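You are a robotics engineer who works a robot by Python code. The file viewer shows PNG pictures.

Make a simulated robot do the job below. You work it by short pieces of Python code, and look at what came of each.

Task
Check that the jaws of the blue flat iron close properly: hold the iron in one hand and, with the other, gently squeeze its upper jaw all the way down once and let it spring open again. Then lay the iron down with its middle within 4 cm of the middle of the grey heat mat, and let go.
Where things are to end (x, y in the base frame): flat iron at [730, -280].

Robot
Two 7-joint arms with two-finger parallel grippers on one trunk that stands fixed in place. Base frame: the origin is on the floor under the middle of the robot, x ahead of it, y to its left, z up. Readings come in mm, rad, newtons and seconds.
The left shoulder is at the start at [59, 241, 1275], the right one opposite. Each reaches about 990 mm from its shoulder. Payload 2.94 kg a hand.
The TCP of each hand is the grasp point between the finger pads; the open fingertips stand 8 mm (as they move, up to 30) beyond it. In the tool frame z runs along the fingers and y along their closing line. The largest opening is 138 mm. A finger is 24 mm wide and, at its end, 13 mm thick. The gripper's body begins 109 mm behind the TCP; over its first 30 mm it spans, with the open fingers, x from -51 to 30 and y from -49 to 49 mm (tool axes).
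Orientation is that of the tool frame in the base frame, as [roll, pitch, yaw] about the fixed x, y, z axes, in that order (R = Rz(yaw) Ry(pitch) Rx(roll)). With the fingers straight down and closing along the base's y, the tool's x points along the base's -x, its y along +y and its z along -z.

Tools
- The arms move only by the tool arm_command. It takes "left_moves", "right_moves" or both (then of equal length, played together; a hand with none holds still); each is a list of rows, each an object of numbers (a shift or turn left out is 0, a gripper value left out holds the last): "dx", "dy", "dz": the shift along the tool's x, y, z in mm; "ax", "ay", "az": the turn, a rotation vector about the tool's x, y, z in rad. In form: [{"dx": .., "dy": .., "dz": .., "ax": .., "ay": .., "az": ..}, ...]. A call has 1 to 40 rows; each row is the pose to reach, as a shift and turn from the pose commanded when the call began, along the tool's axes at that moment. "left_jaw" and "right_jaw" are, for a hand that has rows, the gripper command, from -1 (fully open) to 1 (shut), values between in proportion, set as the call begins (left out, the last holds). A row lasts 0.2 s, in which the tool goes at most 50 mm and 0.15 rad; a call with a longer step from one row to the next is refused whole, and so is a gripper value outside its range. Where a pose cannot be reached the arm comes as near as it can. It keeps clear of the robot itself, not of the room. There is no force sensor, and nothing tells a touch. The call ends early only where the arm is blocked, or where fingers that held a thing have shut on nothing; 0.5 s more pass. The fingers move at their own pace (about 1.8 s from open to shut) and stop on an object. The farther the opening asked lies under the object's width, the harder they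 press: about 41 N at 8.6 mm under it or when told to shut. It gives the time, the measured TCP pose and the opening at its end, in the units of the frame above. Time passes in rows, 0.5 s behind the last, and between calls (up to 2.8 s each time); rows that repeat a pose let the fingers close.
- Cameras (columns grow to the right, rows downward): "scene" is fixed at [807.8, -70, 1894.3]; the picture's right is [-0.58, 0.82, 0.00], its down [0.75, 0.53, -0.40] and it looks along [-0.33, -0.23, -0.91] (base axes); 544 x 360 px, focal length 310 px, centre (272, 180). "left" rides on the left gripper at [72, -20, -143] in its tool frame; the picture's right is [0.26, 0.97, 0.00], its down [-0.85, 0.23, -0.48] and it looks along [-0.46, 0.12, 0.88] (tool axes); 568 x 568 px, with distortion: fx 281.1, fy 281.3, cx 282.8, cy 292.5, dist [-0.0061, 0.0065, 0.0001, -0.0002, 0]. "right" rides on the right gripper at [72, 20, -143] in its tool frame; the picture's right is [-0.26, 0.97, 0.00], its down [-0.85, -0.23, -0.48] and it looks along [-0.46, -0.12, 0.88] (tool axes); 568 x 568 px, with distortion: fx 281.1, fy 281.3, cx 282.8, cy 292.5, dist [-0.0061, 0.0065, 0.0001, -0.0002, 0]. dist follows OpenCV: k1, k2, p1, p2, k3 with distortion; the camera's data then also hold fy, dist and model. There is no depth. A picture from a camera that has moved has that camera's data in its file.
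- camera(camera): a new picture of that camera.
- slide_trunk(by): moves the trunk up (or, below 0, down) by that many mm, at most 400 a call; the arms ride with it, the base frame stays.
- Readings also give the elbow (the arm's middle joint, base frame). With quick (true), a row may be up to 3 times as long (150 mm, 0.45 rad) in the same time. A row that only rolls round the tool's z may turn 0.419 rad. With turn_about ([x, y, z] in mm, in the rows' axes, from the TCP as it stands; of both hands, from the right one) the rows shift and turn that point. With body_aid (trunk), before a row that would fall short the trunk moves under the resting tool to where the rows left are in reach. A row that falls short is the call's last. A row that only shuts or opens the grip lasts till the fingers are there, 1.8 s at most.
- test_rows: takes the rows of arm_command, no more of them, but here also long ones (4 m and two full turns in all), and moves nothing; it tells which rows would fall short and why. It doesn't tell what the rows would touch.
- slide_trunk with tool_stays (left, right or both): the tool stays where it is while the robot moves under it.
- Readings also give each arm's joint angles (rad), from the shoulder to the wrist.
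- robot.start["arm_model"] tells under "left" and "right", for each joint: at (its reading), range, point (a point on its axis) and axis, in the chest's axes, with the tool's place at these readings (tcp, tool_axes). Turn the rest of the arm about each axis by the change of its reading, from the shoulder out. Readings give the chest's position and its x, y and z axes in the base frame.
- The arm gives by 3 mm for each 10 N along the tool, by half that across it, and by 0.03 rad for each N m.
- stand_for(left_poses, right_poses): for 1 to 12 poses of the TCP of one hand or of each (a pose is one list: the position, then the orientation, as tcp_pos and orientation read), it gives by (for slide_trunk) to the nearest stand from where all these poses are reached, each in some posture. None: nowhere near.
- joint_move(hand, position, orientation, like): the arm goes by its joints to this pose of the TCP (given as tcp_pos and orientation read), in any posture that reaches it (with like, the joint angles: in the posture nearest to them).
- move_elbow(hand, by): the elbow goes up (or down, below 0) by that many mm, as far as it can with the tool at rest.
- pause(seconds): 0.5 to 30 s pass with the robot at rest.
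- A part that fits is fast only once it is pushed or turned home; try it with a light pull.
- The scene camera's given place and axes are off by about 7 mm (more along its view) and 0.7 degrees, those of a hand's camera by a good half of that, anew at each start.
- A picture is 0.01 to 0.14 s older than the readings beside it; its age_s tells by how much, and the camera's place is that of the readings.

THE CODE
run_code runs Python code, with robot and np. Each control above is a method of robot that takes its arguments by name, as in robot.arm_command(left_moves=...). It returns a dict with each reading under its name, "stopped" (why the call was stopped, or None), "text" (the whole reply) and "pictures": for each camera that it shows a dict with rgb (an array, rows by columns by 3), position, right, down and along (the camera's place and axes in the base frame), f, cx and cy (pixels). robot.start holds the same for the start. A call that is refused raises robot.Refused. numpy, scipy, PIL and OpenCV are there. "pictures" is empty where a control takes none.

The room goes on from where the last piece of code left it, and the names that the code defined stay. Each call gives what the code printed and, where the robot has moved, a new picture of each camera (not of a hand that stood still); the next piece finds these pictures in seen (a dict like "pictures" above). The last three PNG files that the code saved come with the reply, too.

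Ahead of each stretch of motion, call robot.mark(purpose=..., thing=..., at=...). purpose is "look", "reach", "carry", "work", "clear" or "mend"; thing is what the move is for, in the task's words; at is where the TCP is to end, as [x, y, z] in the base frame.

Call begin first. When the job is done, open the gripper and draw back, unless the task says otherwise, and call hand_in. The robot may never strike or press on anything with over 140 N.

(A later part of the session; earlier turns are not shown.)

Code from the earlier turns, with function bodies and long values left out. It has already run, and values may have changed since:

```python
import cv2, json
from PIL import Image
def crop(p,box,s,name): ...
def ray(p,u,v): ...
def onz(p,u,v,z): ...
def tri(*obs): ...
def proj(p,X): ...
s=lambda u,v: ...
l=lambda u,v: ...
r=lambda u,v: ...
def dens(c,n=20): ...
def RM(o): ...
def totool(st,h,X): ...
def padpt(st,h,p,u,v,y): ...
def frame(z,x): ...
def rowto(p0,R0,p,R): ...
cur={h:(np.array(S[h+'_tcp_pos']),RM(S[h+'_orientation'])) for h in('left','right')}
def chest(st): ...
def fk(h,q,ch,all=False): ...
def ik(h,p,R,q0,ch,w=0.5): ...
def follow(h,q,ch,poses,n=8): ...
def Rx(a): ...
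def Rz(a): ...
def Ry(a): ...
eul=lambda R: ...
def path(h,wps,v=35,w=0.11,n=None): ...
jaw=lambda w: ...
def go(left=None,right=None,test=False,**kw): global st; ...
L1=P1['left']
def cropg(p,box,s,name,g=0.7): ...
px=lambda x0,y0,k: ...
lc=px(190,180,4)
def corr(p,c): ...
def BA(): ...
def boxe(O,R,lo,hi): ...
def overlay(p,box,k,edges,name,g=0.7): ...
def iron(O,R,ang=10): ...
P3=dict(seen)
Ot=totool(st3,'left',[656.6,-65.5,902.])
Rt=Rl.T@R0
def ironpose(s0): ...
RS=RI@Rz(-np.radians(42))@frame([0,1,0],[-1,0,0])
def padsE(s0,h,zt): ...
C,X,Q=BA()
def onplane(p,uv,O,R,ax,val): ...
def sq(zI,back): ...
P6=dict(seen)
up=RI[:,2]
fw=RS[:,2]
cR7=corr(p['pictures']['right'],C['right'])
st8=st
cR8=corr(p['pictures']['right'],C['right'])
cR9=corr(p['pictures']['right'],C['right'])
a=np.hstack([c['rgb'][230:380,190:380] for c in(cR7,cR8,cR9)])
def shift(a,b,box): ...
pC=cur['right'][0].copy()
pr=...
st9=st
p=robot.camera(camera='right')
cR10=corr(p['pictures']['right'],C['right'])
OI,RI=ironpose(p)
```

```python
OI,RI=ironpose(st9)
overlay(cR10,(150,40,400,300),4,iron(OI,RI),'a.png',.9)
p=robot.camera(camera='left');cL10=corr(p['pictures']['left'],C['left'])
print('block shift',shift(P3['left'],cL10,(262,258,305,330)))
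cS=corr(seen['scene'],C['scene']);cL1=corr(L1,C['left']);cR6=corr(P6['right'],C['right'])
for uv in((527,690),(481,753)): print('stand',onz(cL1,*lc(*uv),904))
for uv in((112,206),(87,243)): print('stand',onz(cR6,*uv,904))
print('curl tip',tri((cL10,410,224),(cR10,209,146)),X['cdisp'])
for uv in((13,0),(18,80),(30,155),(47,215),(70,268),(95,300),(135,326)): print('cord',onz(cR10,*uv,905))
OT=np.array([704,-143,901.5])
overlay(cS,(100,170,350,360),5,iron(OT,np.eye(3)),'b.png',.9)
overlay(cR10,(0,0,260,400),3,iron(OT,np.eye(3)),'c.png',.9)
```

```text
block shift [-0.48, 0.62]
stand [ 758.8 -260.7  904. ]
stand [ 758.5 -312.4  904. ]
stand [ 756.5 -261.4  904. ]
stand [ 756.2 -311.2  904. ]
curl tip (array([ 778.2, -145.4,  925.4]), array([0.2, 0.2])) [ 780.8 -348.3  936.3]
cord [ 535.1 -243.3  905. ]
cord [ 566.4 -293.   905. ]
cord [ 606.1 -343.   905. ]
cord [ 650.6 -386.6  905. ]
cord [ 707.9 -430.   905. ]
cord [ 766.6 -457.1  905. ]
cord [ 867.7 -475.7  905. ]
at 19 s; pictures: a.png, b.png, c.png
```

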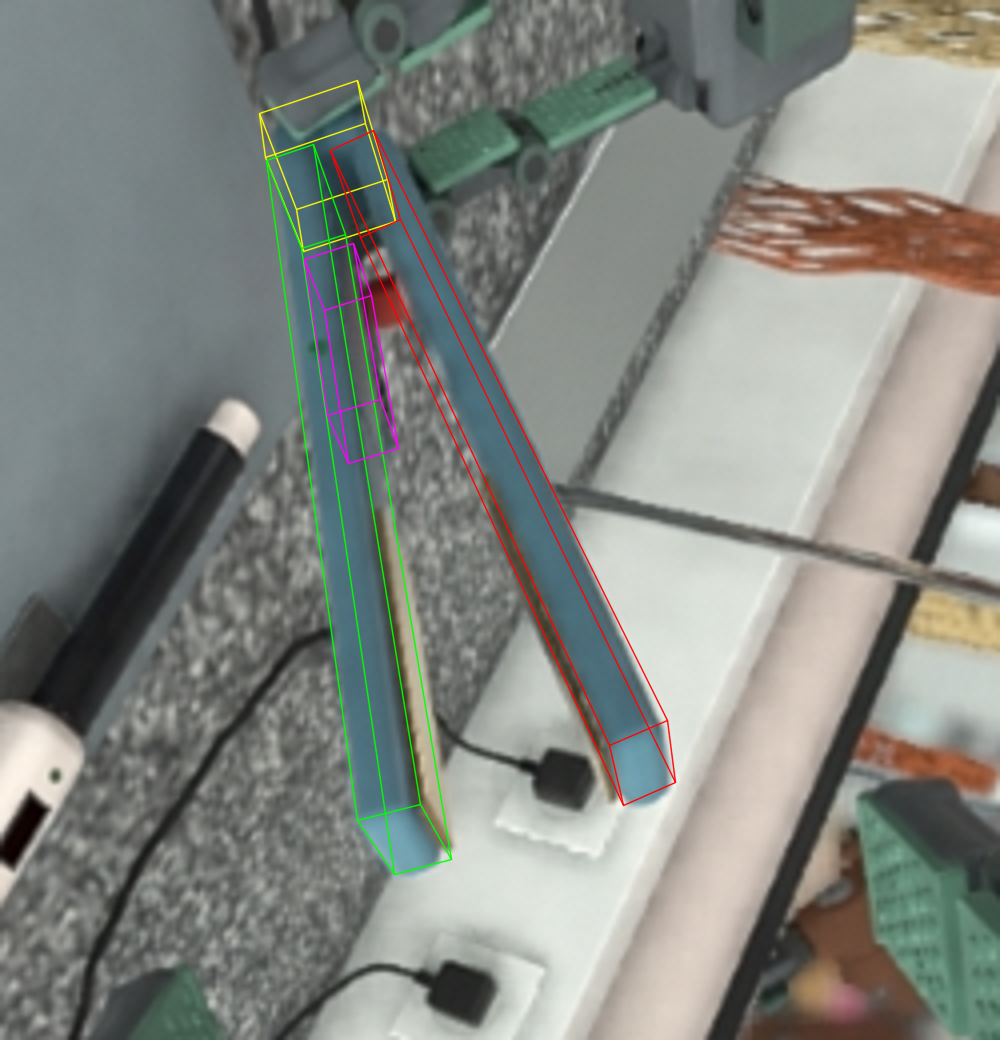

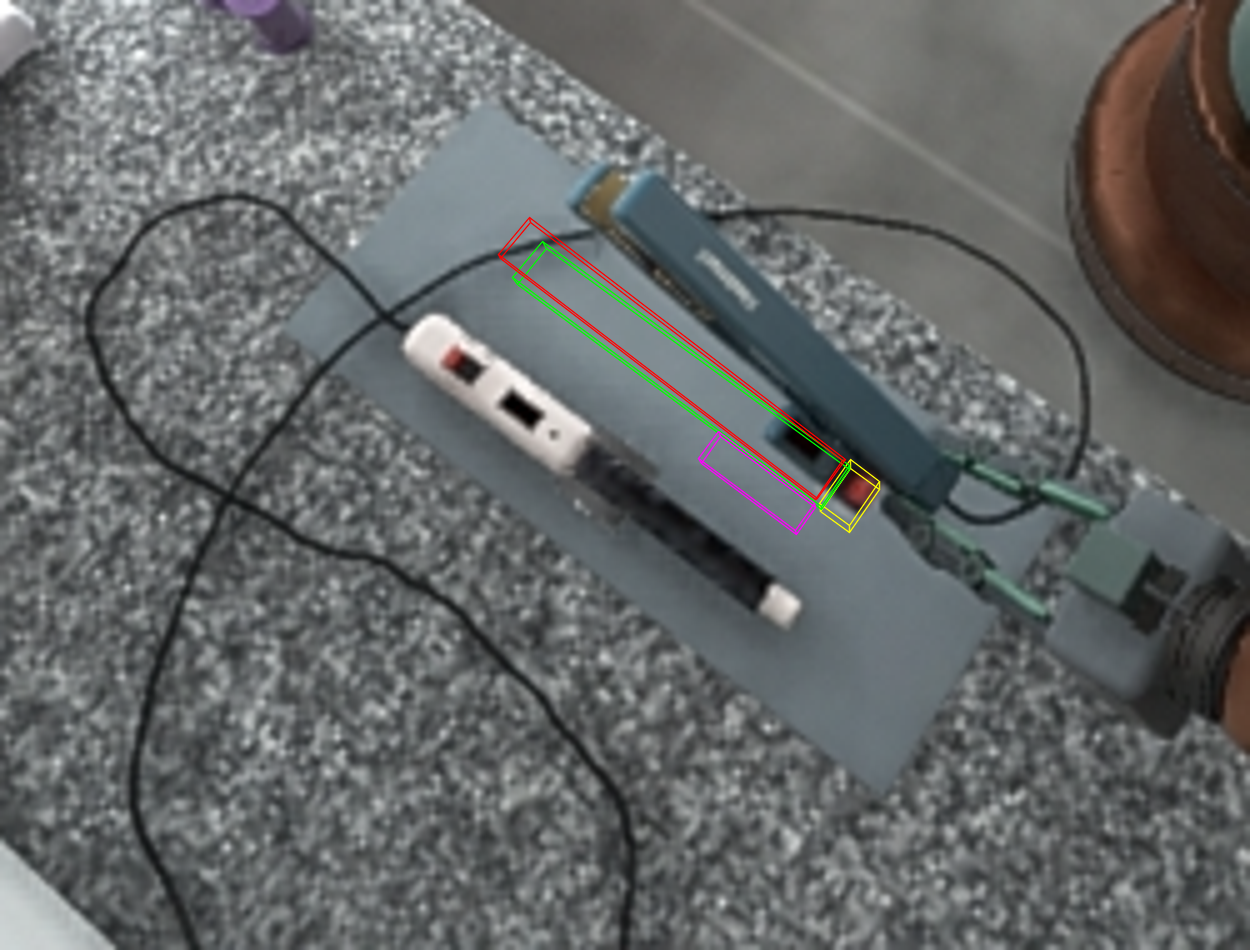

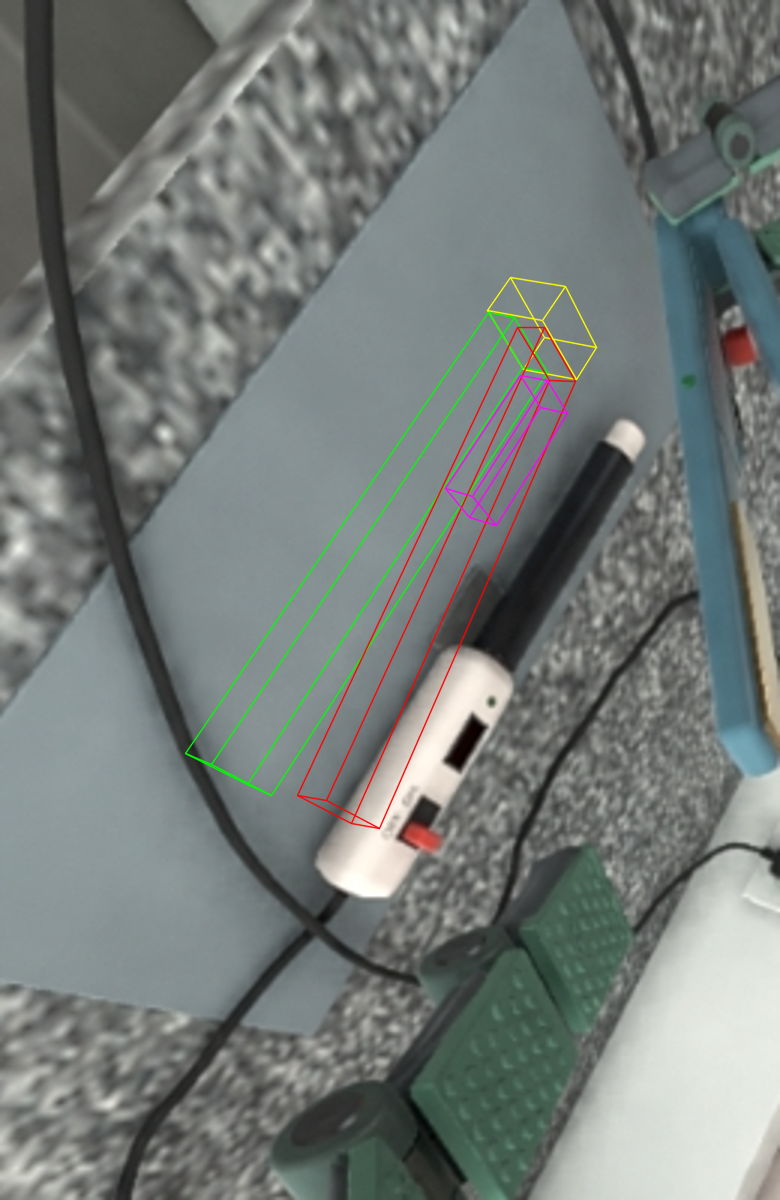

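```python
RP=Rz(np.radians(3.0))@Rt.T;OT=np.array([708,-137,902.])
pP=OT-RP@Ot+[-0.8,0.8,-1.2];print(pP)
pl=path('left',[(pP+[0,1,26],Rx(-np.radians(1.5))@RP)],w=0.09)
pl+=[(pP+[0,0,d],Rx(-np.radians(a))@RP) for d,a in((18,1.),(11,.5),(5.5,.2),(2,0),(0,0))]
if 'every row' in go(left=pl,test=True):
    robot.mark(purpose='carry',thing='blue flat iron',at=pP.tolist())
    go(left=pl)
st11=st
cR11=corr(robot.camera(camera='right')['pictures']['right'],C['right']);OI,RI=ironpose(st11);print(OI,OI+RI@[0,-272,0])
overlay(cR11,(30,60,240,310),5,iron(OI,RI),'a.png',.9)
cropg(cR11,(30,60,240,310),5,'b.png',.9)
```

```text
[ 707.6 -139.6  936.5]
every row is in reach
left cmd [ 707.6 -139.6  936.5] meas [708.4, -140.5, 938.1] rot err [-0.005, 0.002, -0.0] w 32.1 [1.485, 0.145, -1.157, 0.82, 1.546, -1.274, -0.618]
t 22.1 stopped None
[ 708.  -137.3  902.4] [ 722.1 -408.9  903.7]
at 22 s; pictures: scene, left, a.png, b.png
```

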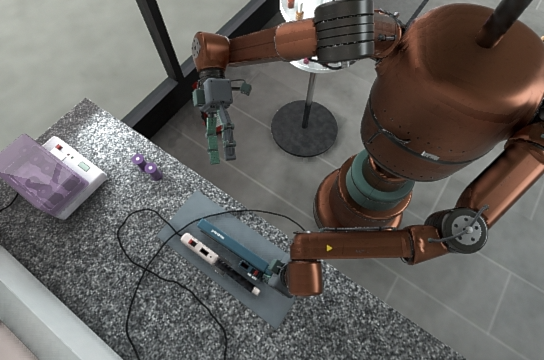

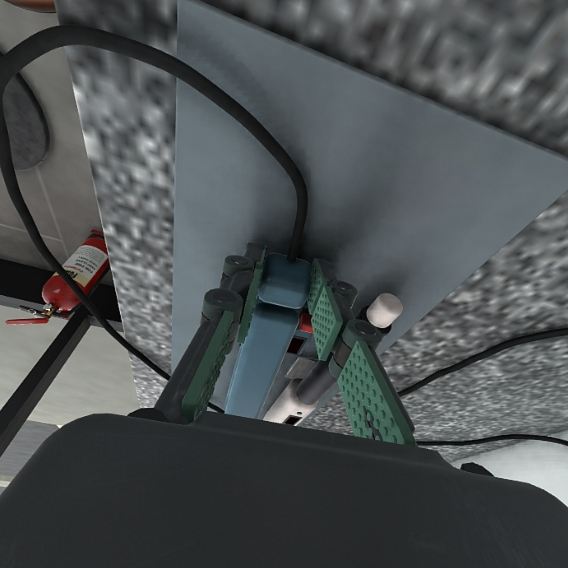

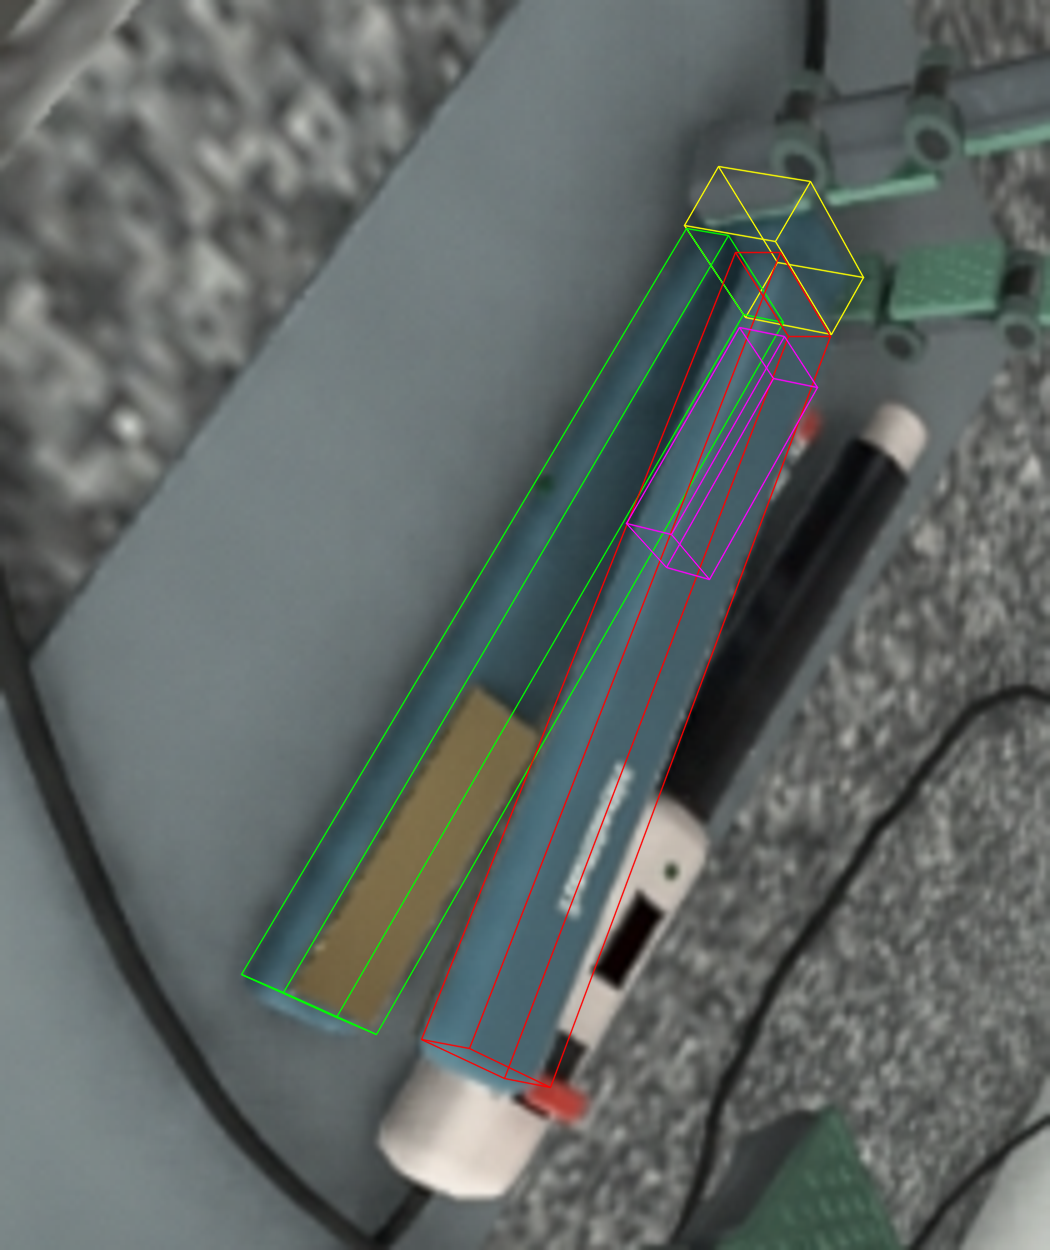

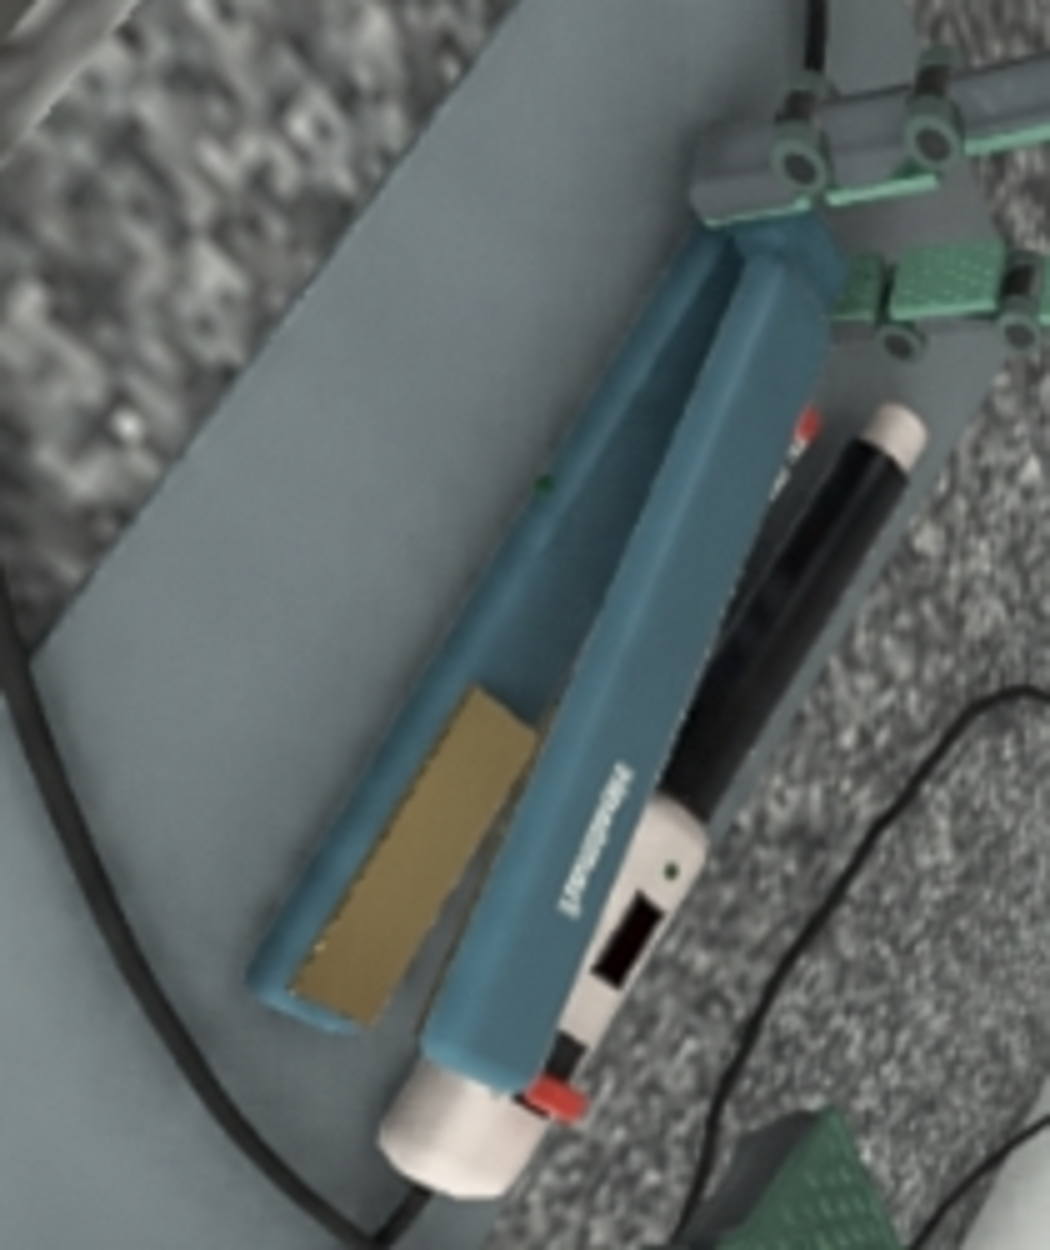

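```python
pE=pP-RP[:,2]*160+[-15,10,0]
pl=[cur['left']]+path('left',[(pP-RP[:,2]*55,RP),(pE,RP)],v=28)
if 'every row' in go(left=pl,test=True):
    robot.mark(purpose='clear',thing='blue flat iron',at=pE.tolist())
    go(left=pl,left_jaw=jaw(48))
cRf=corr(robot.camera(camera='right')['pictures']['right'],C['right'])
cLf=corr(robot.camera(camera='left')['pictures']['left'],C['left'])
cSf=corr(robot.camera(camera='scene')['pictures']['scene'],C['scene'])
overlay(cRf,(30,60,240,310),4,iron(OI,RI),'a.png',.9)
cropg(cSf,(140,170,350,340),5,'b.png',.9)
cropg(cLf,(210,150,400,380),5,'c.png',.7)
```

```text
every row is in reach
left cmd [ 690.2  -77.8 1087.9] meas [690.8, -78.7, 1090.1] rot err [-0.001, -0.008, -0.001] w 47.5 [1.59, 0.438, -1.08, 1.197, 1.651, -1.45, -0.452]
t 24.8 stopped None
at 25 s; pictures: scene, left, a.png, b.png, c.png
```

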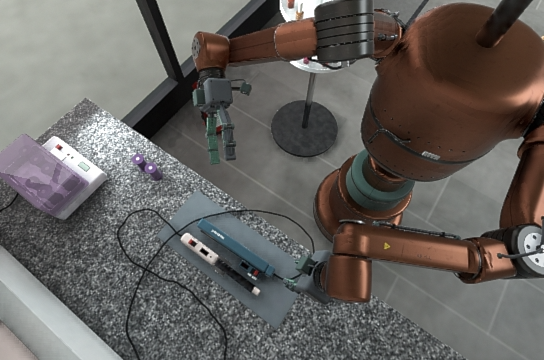

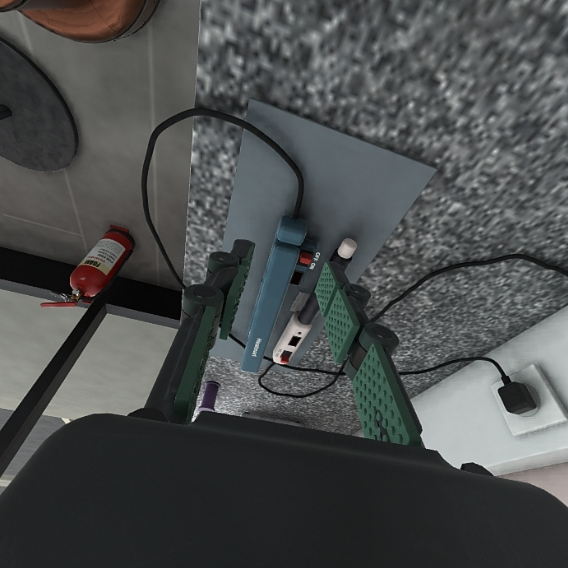

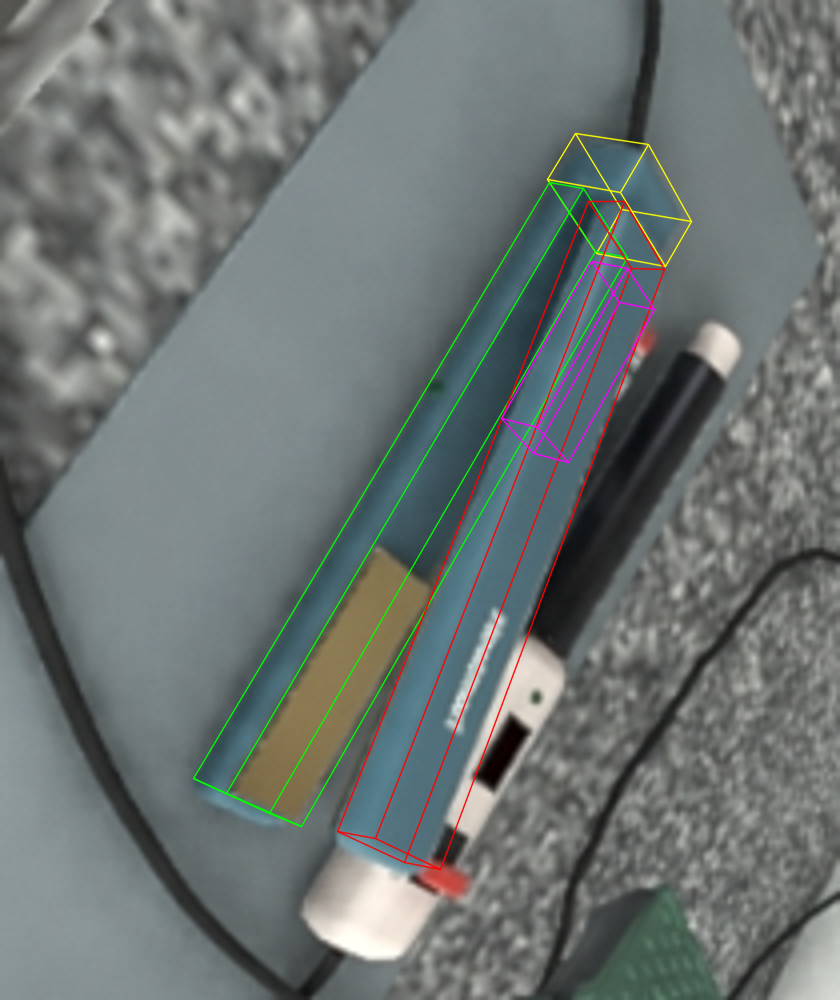

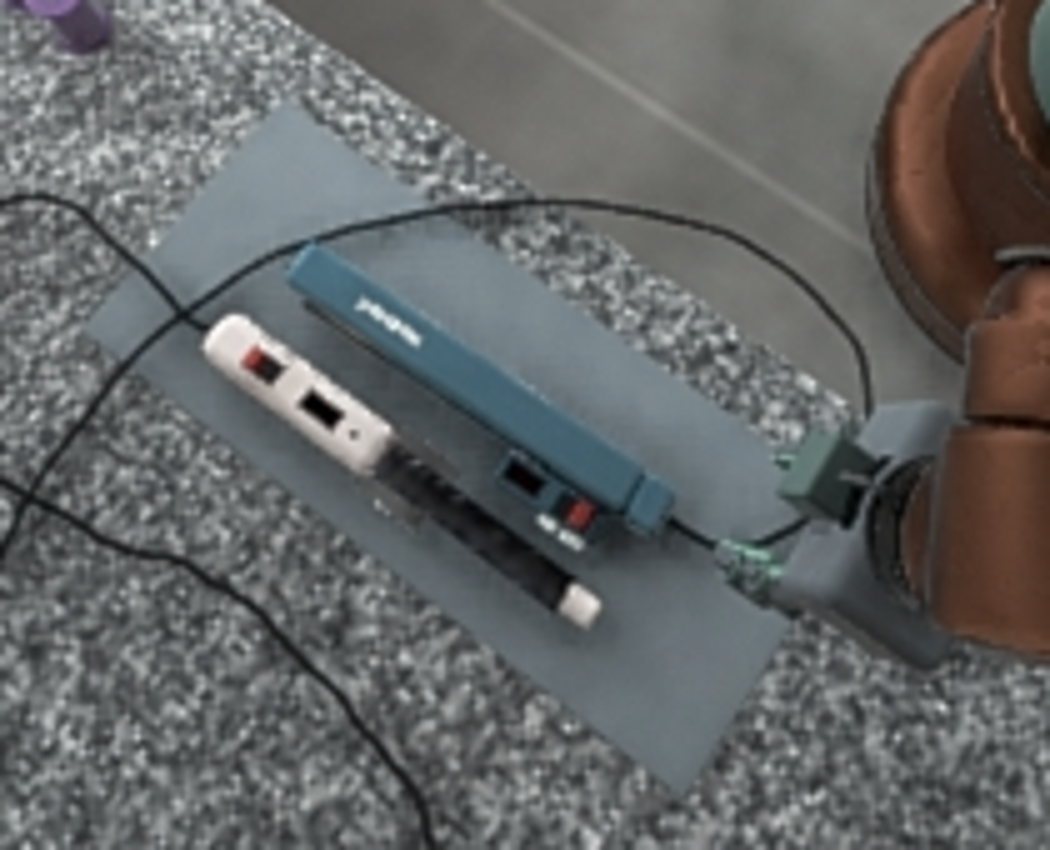

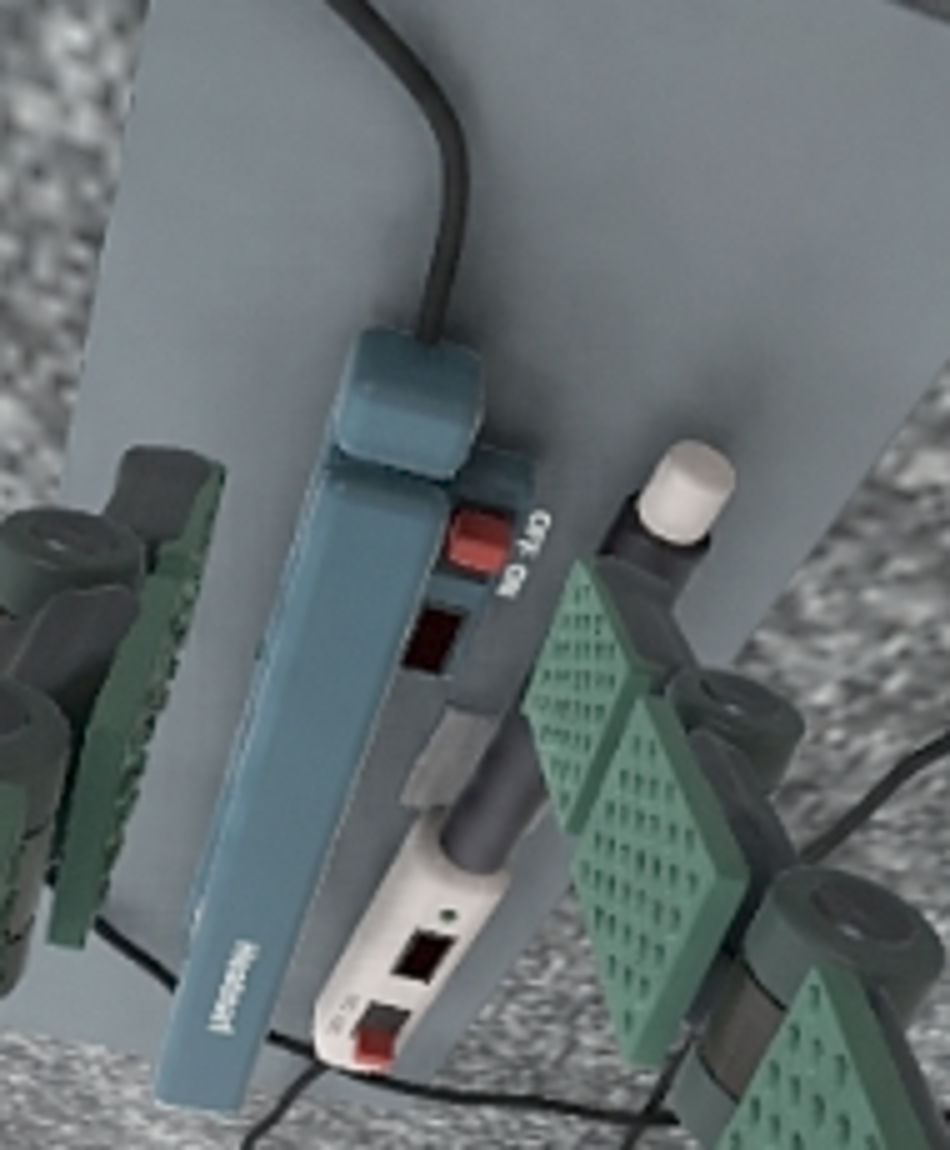

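Request:
hand_in()

```text
Handed in.
```

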